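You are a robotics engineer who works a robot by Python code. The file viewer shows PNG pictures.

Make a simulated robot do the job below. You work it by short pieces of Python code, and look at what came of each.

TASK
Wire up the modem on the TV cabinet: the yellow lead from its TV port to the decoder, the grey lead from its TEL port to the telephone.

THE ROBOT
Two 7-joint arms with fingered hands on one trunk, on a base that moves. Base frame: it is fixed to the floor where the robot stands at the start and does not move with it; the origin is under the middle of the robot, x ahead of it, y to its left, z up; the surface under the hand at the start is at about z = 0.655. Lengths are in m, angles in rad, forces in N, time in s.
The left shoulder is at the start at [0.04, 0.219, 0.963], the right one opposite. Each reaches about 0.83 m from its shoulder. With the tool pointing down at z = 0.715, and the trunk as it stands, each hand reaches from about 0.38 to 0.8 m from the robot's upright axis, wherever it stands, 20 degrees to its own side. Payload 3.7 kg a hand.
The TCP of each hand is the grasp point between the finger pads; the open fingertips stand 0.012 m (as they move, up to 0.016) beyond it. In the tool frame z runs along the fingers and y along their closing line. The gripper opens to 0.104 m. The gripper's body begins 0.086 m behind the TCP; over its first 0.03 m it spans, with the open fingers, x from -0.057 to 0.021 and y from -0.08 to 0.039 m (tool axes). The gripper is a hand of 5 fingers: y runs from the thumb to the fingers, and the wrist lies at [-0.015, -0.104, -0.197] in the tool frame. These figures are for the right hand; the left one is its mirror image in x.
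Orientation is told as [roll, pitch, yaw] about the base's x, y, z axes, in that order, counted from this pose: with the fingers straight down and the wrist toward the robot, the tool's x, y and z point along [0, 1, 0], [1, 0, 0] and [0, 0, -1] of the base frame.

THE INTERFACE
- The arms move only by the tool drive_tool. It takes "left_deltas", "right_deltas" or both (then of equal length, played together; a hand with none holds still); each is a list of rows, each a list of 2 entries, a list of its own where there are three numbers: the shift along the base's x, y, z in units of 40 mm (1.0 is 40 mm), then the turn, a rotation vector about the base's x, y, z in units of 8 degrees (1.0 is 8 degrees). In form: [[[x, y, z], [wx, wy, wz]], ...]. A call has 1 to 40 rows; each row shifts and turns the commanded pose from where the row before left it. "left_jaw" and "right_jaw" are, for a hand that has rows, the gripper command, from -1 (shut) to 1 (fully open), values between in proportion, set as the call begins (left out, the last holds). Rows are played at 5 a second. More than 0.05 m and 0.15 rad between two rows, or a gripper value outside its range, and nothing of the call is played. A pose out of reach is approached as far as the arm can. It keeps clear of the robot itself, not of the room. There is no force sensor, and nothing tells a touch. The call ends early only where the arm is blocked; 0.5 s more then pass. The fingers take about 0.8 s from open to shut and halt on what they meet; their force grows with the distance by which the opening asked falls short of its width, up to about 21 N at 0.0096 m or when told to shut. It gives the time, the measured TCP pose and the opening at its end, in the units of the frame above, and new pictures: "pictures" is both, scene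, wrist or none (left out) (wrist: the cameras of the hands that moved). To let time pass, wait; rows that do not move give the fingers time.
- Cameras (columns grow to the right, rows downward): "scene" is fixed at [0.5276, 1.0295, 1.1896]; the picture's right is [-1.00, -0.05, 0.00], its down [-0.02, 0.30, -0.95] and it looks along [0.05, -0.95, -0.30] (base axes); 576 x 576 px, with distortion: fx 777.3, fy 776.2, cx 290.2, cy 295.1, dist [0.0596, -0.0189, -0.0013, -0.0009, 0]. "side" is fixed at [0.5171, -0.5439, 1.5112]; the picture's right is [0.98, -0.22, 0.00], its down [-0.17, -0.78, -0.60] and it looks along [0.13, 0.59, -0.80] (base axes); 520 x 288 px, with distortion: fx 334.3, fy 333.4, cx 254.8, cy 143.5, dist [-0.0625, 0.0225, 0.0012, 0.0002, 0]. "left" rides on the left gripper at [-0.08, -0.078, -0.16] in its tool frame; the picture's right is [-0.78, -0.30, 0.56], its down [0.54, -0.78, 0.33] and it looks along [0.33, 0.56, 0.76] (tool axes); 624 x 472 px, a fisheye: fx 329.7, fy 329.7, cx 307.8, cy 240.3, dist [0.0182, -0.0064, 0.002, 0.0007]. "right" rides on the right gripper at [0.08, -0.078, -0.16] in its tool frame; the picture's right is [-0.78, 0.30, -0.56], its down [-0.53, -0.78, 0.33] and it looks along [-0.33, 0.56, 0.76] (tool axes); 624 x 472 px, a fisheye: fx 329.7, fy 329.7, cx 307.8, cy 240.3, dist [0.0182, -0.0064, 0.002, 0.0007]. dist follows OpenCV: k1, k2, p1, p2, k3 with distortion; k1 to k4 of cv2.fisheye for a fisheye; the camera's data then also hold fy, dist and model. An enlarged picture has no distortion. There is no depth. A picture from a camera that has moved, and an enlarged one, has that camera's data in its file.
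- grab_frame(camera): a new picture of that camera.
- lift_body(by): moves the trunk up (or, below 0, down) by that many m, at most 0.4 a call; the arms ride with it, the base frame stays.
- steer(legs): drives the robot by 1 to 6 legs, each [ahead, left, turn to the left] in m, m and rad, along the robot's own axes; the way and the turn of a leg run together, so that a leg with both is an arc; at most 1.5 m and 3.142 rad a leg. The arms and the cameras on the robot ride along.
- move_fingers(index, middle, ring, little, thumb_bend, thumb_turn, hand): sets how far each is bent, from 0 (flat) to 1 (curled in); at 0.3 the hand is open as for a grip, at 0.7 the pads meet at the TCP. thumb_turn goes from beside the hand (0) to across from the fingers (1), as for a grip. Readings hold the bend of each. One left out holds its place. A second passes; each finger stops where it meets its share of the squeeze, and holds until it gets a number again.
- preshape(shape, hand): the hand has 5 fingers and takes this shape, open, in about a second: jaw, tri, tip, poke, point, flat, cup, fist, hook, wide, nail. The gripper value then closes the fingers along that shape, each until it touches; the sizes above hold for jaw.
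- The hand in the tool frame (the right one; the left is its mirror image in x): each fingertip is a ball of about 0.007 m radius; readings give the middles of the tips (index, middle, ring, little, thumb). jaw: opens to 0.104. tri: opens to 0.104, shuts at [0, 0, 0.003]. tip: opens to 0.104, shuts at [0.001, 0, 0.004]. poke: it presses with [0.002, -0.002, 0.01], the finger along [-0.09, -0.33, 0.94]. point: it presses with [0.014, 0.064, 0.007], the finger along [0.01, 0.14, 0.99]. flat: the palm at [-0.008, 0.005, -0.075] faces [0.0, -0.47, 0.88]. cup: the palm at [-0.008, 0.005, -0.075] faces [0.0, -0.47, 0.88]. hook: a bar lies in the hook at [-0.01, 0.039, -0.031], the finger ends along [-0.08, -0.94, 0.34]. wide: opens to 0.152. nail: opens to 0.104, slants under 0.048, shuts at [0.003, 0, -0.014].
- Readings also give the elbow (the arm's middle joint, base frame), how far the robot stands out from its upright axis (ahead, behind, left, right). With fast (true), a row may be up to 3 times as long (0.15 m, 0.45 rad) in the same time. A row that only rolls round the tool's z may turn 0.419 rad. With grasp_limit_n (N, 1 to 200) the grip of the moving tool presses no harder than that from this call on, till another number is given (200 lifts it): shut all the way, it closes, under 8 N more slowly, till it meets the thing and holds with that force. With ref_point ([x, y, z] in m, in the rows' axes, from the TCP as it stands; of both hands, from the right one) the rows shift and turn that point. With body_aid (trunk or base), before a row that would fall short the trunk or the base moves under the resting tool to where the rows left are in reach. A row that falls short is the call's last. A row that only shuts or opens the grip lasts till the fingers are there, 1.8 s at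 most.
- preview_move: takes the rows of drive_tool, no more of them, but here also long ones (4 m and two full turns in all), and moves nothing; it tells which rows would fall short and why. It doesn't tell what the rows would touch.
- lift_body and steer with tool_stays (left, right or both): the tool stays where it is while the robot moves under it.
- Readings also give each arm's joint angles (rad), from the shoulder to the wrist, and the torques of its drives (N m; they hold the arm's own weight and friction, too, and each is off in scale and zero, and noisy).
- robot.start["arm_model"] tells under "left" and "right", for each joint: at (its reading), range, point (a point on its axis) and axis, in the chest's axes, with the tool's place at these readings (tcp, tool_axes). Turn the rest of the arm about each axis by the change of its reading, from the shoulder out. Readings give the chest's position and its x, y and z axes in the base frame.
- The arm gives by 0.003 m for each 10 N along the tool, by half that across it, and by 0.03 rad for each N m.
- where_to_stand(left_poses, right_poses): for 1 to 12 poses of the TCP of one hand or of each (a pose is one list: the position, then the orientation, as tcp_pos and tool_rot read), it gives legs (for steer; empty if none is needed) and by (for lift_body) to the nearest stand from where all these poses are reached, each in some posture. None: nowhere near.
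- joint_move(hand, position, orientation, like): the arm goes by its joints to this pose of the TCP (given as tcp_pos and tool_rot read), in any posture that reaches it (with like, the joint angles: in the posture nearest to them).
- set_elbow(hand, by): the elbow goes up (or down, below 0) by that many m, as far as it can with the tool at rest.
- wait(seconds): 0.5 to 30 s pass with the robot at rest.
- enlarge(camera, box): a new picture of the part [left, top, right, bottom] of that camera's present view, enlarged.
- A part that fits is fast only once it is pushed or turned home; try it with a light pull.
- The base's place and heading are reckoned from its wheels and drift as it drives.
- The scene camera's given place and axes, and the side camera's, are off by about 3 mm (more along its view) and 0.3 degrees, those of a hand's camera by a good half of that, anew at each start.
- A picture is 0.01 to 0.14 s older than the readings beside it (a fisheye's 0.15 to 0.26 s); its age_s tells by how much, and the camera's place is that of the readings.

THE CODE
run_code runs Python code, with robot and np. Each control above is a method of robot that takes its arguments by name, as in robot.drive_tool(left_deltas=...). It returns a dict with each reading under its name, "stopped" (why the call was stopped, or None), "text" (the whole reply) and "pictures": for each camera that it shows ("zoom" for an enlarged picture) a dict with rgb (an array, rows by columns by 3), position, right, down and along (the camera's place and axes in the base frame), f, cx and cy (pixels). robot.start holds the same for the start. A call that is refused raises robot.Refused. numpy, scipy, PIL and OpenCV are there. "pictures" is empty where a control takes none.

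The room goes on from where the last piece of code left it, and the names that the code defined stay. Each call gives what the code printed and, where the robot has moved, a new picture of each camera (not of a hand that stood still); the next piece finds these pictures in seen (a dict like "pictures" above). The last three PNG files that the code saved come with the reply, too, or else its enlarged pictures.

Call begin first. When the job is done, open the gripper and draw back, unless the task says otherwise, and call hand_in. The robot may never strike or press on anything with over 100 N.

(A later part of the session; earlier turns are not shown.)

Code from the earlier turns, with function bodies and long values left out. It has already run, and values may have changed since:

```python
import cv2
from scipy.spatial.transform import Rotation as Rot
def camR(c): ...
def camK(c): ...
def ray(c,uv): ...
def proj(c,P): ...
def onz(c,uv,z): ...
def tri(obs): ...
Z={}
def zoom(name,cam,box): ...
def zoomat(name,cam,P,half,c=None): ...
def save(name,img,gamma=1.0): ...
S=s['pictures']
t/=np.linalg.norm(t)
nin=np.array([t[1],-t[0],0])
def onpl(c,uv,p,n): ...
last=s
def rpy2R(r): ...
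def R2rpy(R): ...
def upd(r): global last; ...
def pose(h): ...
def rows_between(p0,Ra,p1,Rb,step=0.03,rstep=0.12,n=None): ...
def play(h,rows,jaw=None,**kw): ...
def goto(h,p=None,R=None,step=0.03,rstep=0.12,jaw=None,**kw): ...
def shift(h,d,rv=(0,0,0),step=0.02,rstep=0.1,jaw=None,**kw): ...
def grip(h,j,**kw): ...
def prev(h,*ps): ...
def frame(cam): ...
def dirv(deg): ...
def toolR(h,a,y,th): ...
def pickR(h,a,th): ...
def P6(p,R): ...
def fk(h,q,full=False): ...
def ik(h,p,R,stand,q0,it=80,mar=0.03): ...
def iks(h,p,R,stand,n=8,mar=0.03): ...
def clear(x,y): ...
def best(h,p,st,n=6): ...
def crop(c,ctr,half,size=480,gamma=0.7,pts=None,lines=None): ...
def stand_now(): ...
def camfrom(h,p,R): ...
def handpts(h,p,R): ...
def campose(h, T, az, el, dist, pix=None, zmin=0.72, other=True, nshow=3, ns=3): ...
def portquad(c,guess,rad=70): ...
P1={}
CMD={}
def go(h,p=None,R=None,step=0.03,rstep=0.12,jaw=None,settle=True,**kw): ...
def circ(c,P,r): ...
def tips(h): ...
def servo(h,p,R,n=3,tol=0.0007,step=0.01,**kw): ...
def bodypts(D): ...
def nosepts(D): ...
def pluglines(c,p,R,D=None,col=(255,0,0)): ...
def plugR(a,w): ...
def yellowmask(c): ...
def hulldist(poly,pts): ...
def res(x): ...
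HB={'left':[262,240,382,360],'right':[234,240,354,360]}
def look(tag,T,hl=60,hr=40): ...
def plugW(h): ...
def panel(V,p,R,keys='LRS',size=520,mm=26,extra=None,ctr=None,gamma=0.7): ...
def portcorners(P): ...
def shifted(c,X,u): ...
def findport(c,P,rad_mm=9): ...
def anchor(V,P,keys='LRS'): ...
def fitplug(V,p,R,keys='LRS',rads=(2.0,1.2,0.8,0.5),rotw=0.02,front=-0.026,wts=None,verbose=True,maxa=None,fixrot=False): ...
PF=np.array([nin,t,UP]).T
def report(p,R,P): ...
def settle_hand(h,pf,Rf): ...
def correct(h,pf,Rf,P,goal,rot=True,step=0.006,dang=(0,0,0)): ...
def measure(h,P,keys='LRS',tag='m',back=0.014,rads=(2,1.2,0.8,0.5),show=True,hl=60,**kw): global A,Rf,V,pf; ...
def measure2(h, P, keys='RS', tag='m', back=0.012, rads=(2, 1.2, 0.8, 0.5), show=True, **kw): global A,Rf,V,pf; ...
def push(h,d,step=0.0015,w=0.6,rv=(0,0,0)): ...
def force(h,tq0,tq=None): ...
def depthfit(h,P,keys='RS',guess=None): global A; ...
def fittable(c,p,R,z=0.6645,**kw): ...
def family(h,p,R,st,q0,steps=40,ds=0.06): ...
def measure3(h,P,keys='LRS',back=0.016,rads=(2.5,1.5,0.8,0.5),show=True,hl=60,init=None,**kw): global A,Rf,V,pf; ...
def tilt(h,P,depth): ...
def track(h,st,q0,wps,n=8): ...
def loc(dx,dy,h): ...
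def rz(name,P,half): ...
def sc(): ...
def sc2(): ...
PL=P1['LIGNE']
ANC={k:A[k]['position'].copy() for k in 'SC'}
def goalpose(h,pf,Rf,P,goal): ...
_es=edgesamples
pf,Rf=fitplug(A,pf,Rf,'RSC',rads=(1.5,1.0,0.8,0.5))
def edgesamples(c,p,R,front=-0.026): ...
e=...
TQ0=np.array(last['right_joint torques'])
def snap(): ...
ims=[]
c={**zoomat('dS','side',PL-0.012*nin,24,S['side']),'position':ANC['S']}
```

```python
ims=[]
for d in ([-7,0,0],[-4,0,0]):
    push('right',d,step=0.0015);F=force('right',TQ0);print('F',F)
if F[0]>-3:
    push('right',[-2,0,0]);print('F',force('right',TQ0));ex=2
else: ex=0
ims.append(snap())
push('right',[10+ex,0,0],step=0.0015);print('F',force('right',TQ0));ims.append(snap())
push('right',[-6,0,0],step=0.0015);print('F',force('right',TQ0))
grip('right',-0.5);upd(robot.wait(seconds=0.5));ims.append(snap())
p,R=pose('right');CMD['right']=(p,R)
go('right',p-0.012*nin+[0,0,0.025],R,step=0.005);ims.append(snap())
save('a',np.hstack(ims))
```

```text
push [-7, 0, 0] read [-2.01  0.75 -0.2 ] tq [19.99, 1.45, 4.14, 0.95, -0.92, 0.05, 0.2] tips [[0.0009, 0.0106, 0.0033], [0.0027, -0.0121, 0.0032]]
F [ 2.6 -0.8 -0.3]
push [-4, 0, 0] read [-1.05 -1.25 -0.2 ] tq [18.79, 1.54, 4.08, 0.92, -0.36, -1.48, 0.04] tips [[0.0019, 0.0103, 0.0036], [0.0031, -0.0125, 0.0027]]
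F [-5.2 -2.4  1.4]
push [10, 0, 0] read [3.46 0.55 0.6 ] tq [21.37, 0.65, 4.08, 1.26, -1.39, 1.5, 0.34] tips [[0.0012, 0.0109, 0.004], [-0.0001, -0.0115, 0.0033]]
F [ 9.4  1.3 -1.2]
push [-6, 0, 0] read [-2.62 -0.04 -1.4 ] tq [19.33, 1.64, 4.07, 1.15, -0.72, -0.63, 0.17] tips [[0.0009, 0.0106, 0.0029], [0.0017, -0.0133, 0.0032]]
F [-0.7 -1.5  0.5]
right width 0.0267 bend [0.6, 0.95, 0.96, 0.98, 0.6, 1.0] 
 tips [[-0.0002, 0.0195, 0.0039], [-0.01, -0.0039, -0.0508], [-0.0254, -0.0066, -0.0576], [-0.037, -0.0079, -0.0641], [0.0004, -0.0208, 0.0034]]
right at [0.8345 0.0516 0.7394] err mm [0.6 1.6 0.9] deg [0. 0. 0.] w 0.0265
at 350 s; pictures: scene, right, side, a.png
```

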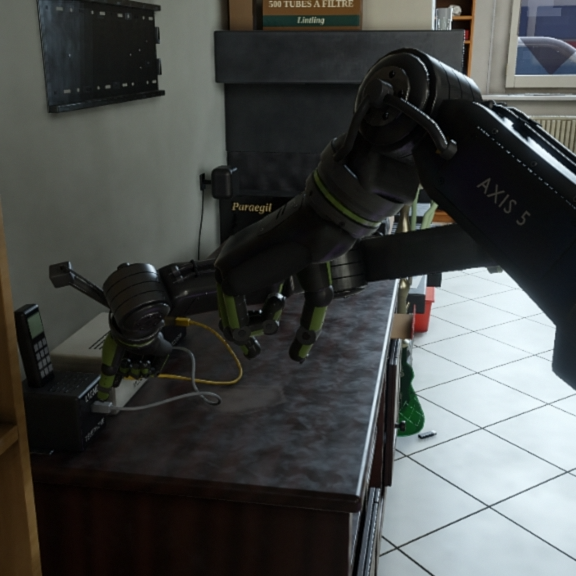

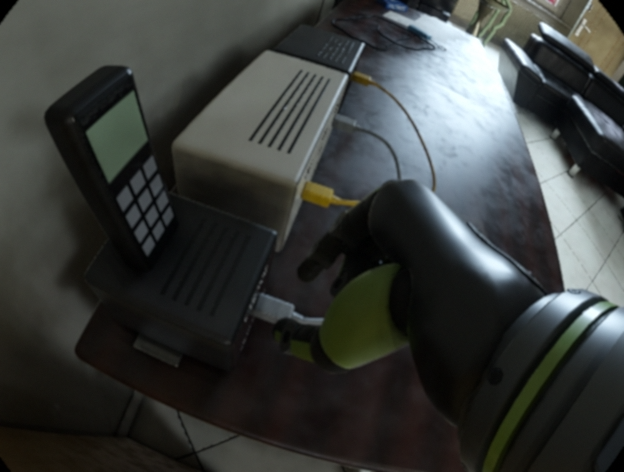

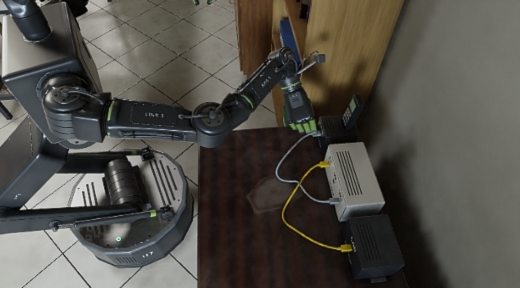

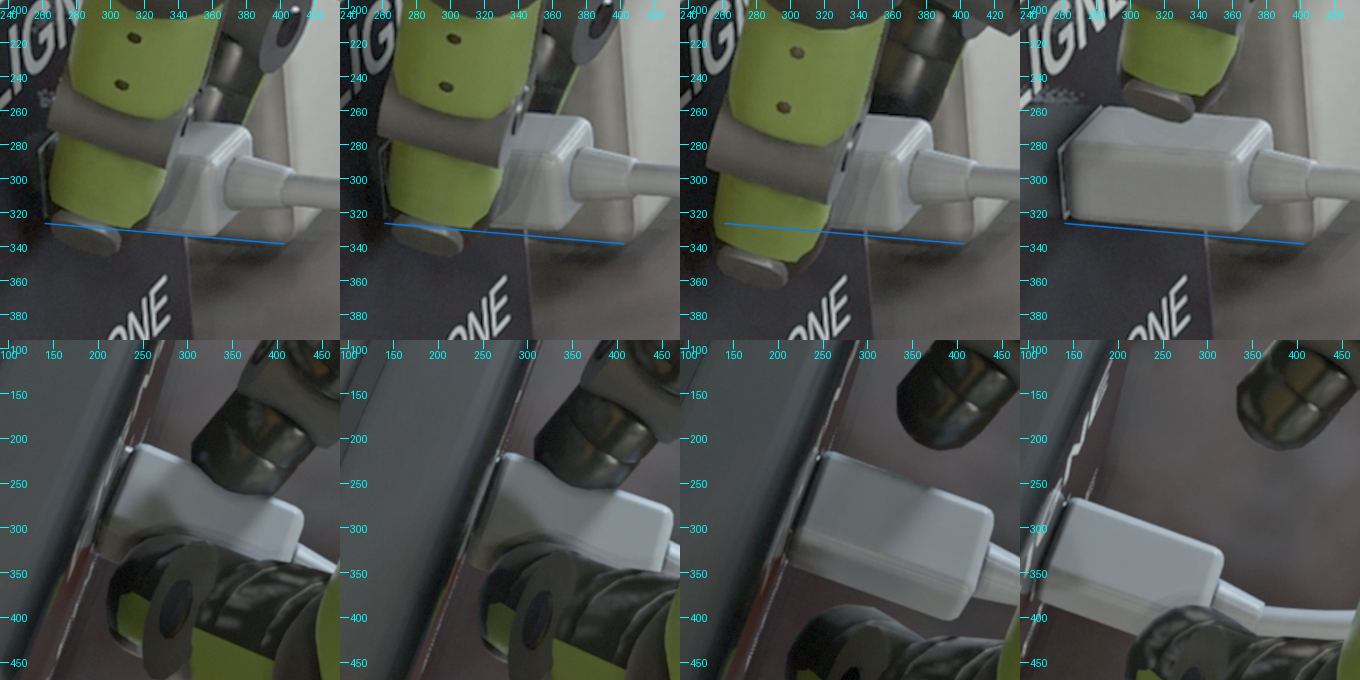

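```python
p,R=CMD['right']
w2=p-0.035*nin+[0,0,0.045];R2=Rot.from_euler('z',0.25).as_matrix()@R
w3=np.array([0.68,-0.04,0.88]);R3=rpy2R([0.3,0,-0.3])
tx=prev('right',(w2,R2),(w3,R3));print(tx[:300])
if tx.startswith('every'):
    go('right',w2,R2,step=0.01,rstep=0.06,settle=False);go('right',w3,R3,step=0.02,rstep=0.1)
upd(robot.wait(seconds=2))
ims=[];ims2=[]
for k in ('LIGNE','TV','TEL','LAN'):
    c=zoomat('fC'+k,'scene',P1[k]-0.012*nin,48,S['scene']);c2={**c,'position':ANC['C']};ims.append(crop(c,proj(c2,P1[k]-0.012*nin),85,380,0.55))
    c=zoomat('fS'+k,'side',P1[k]-0.012*nin,24,S['side']);c2={**c,'position':ANC['S']};ims2.append(crop(c,proj(c2,P1[k]-0.012*nin),48,380,0.55))
save('a',np.vstack([np.hstack(ims),np.hstack(ims2)]))
```

```text
every row is in reach
right fingertips at the last pose, as now bent (base frame): [[0.699, -0.045, 0.875], [0.669, -0.06, 0.921], [0.661, -0.076, 0.924], [0.656, -0.088, 0.927], [0.66, -0.033, 0.876]]
right at [0.7981 0.0556 0.7832] err mm [-1.1  1.1 -0.3] deg [-0.32 -0.27  0.01] w 0.0265
right at [ 0.6806 -0.0382  0.8789] err mm [ 0.6  1.8 -1.1] deg [ 0.08 -0.32  0.34] w 0.0265
at 358 s; pictures: scene, right, side, a.png
```

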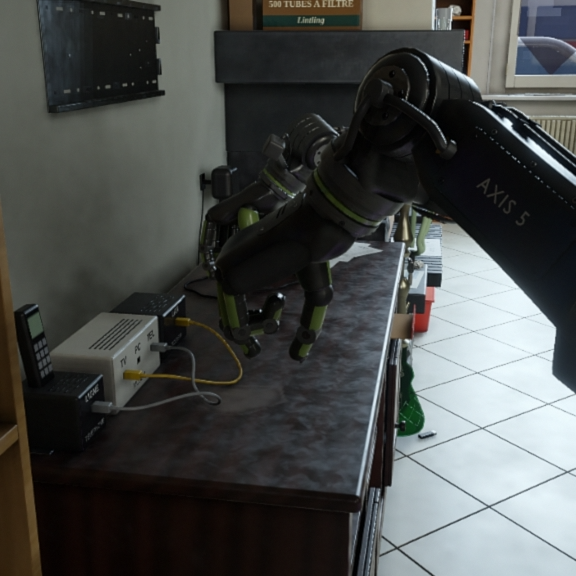

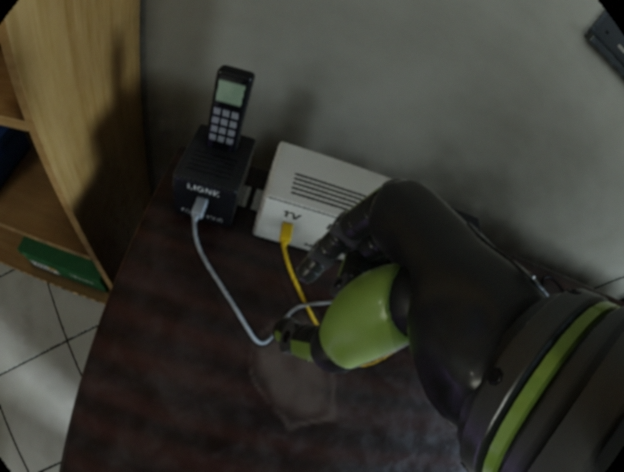

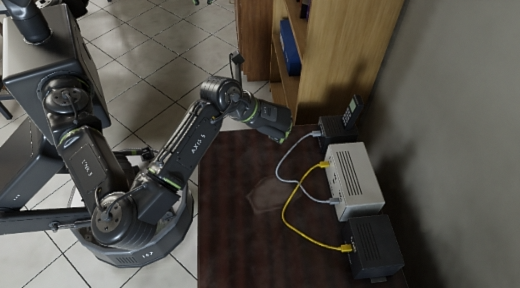

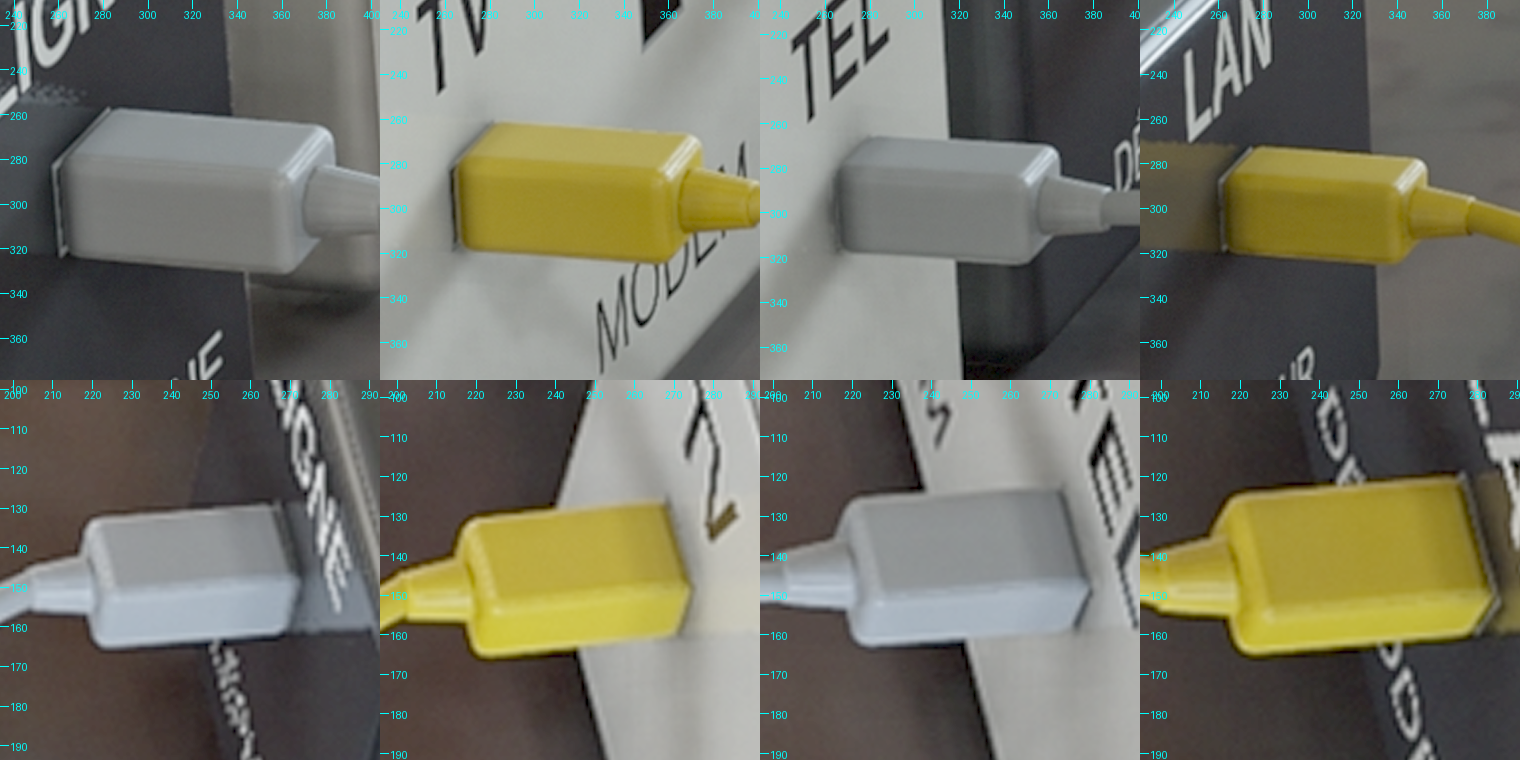

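```python
w4=np.array([0.60,-0.02,0.97]);R4=rpy2R([0.1,0,0.1])
tx=prev('right',(w4,R4));print(tx[:100])
if tx.startswith('every'): go('right',w4,R4,step=0.02,jaw=1)
grip('left',1)
upd(robot.preshape(shape='jaw',hand='left'));upd(robot.preshape(shape='jaw',hand='right'))
r=upd(robot.steer(legs=[[-0.14,0,0]]));print(r['stopped'],r['robot x, y, heading'])
upd(robot.wait(seconds=10))
for k in ('LIGNE','TV','TEL','LAN'):
    c=zoomat('t','scene',P1[k]-0.012*nin,48,S['scene']);u=proj({**c,'position':ANC['C']},P1[k]-0.012*nin).astype(int)
    g=lambda x:cv2.cvtColor(x['rgb'],cv2.COLOR_RGB2GRAY)[u[1]-45:u[1]+45,u[0]-60:u[0]+60].astype(np.float32)
    print(k,'shift px since the last look',np.round(cv2.phaseCorrelate(g(Z['fC'+k]),g(c))[0],2))
c=zoom('t','scene',[0,280,200,480])
save('a',np.hstack([Z['s_ports']['rgb'],c['rgb']]),0.7)
save('b',zoom('t','side',[200,110,400,288]),0.7)
save('c',np.hstack([S['scene']['rgb'],frame('scene')['rgb']]),0.7)
```

```text
every row is in reach
right fingertips at the last pose, as now bent (base frame): [[0.619, -0.018, 
right at [ 0.5984 -0.0179  0.9695] err mm [-1.6  2.1 -0.5] deg [ 0.36 -0.14  0.12] w 0.0928
left width 0.0912 bend [0.31, 0.93, 0.95, 0.96, 0.34, 0.97] 
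 tips [[-0.0004, 0.0579, 0.0025], [0.0094, -0.0021, -0.0471], [0.0253, -0.0069, -0.0552], [0.0369, -0.0083, -0.0604], [-0.0001, -0.0592, 0.0016]]
None [-0.0071, 0.2109, 0.225]
LIGNE shift px since the last look [-0.04 -0.08]
TV shift px since the last look [0.02 0.05]
TEL shift px since the last look [-0.02 -0.05]
LAN shift px since the last look [-0.    0.01]
at 382 s; pictures: scene, right, left, side, a.png, b.png, c.png
```

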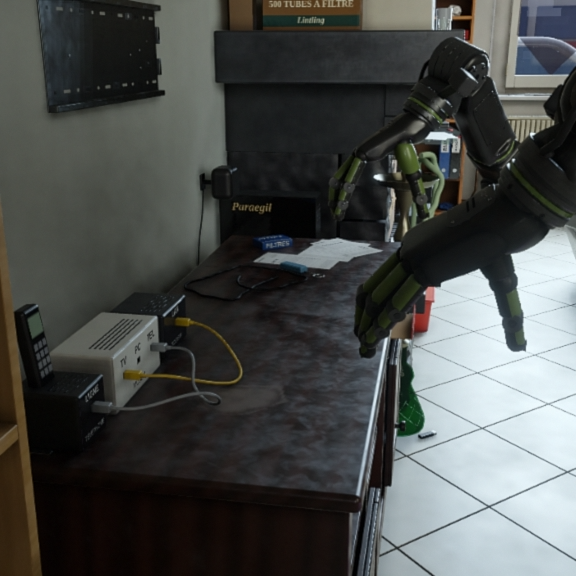

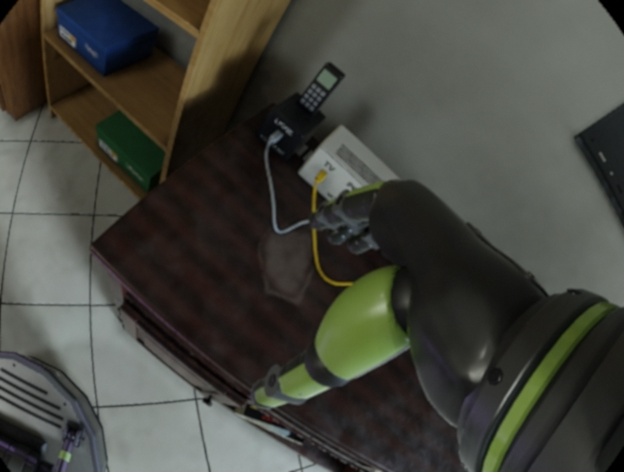

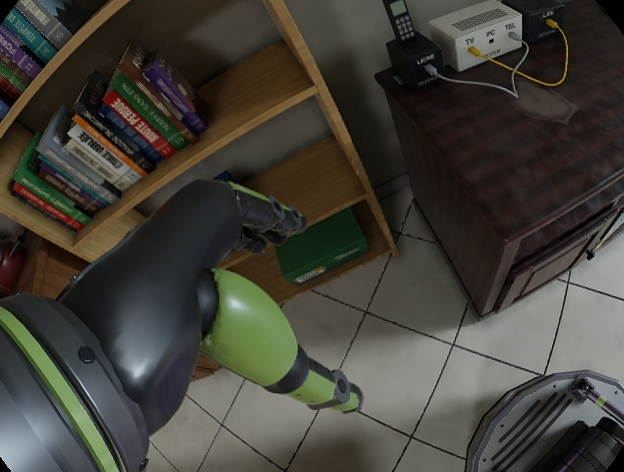

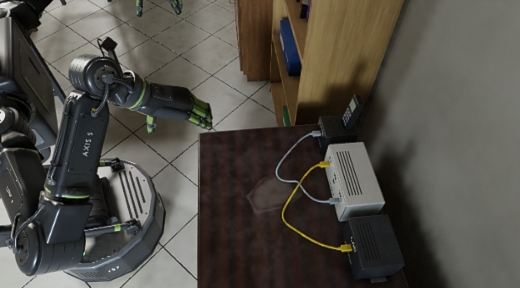

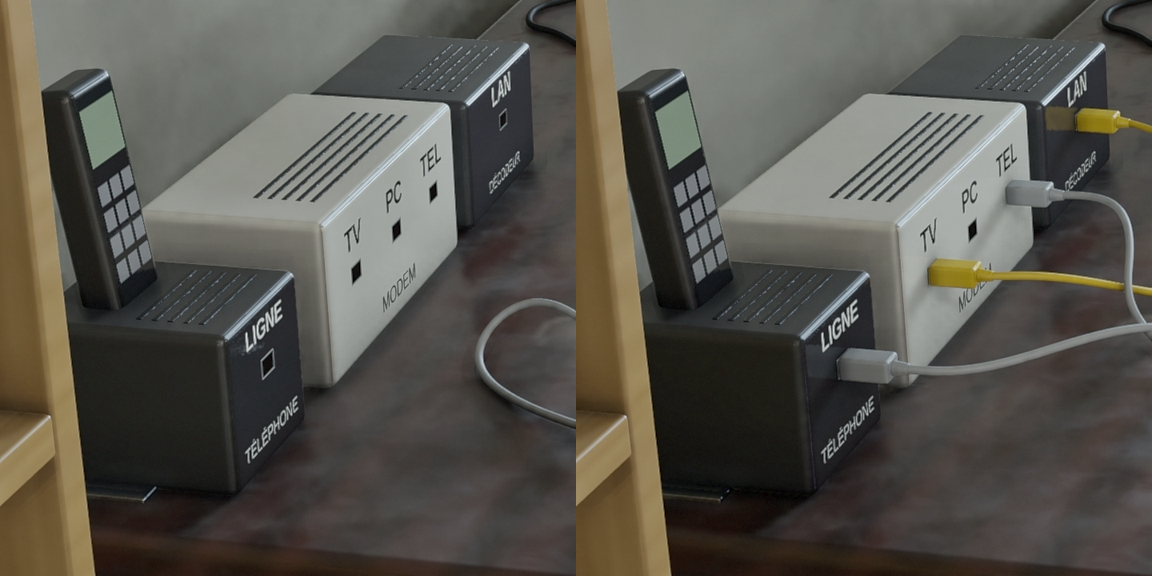

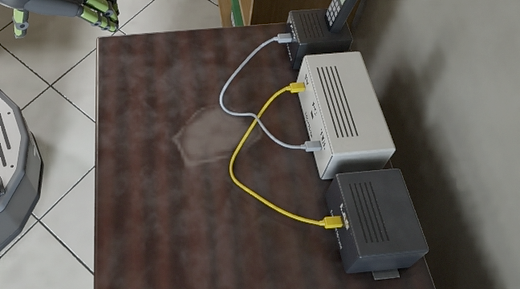

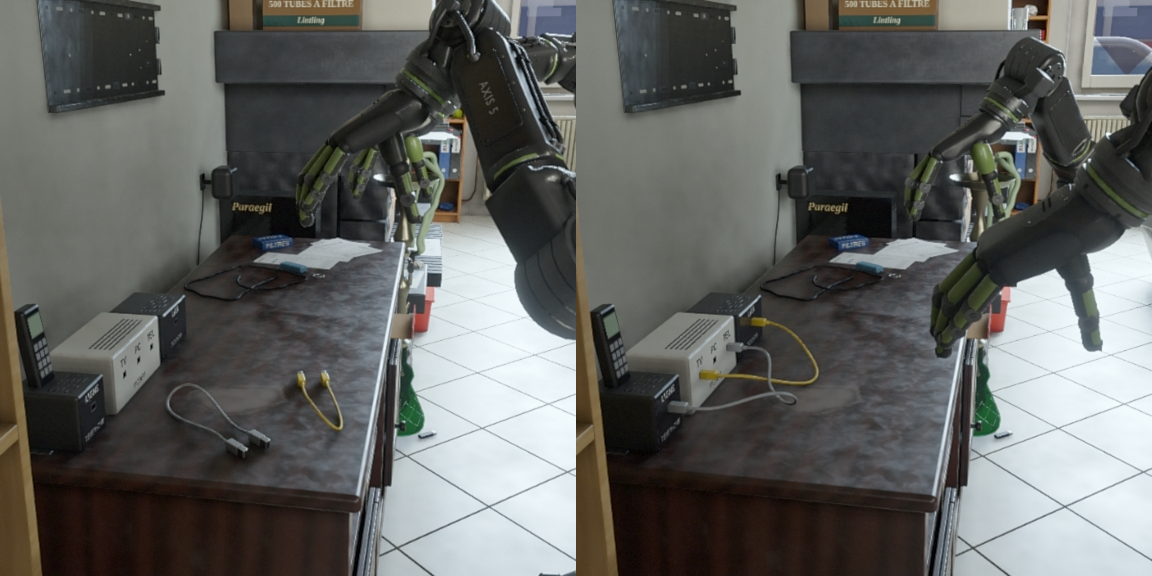

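Request:
hand_in()

```text
Handed in.
```

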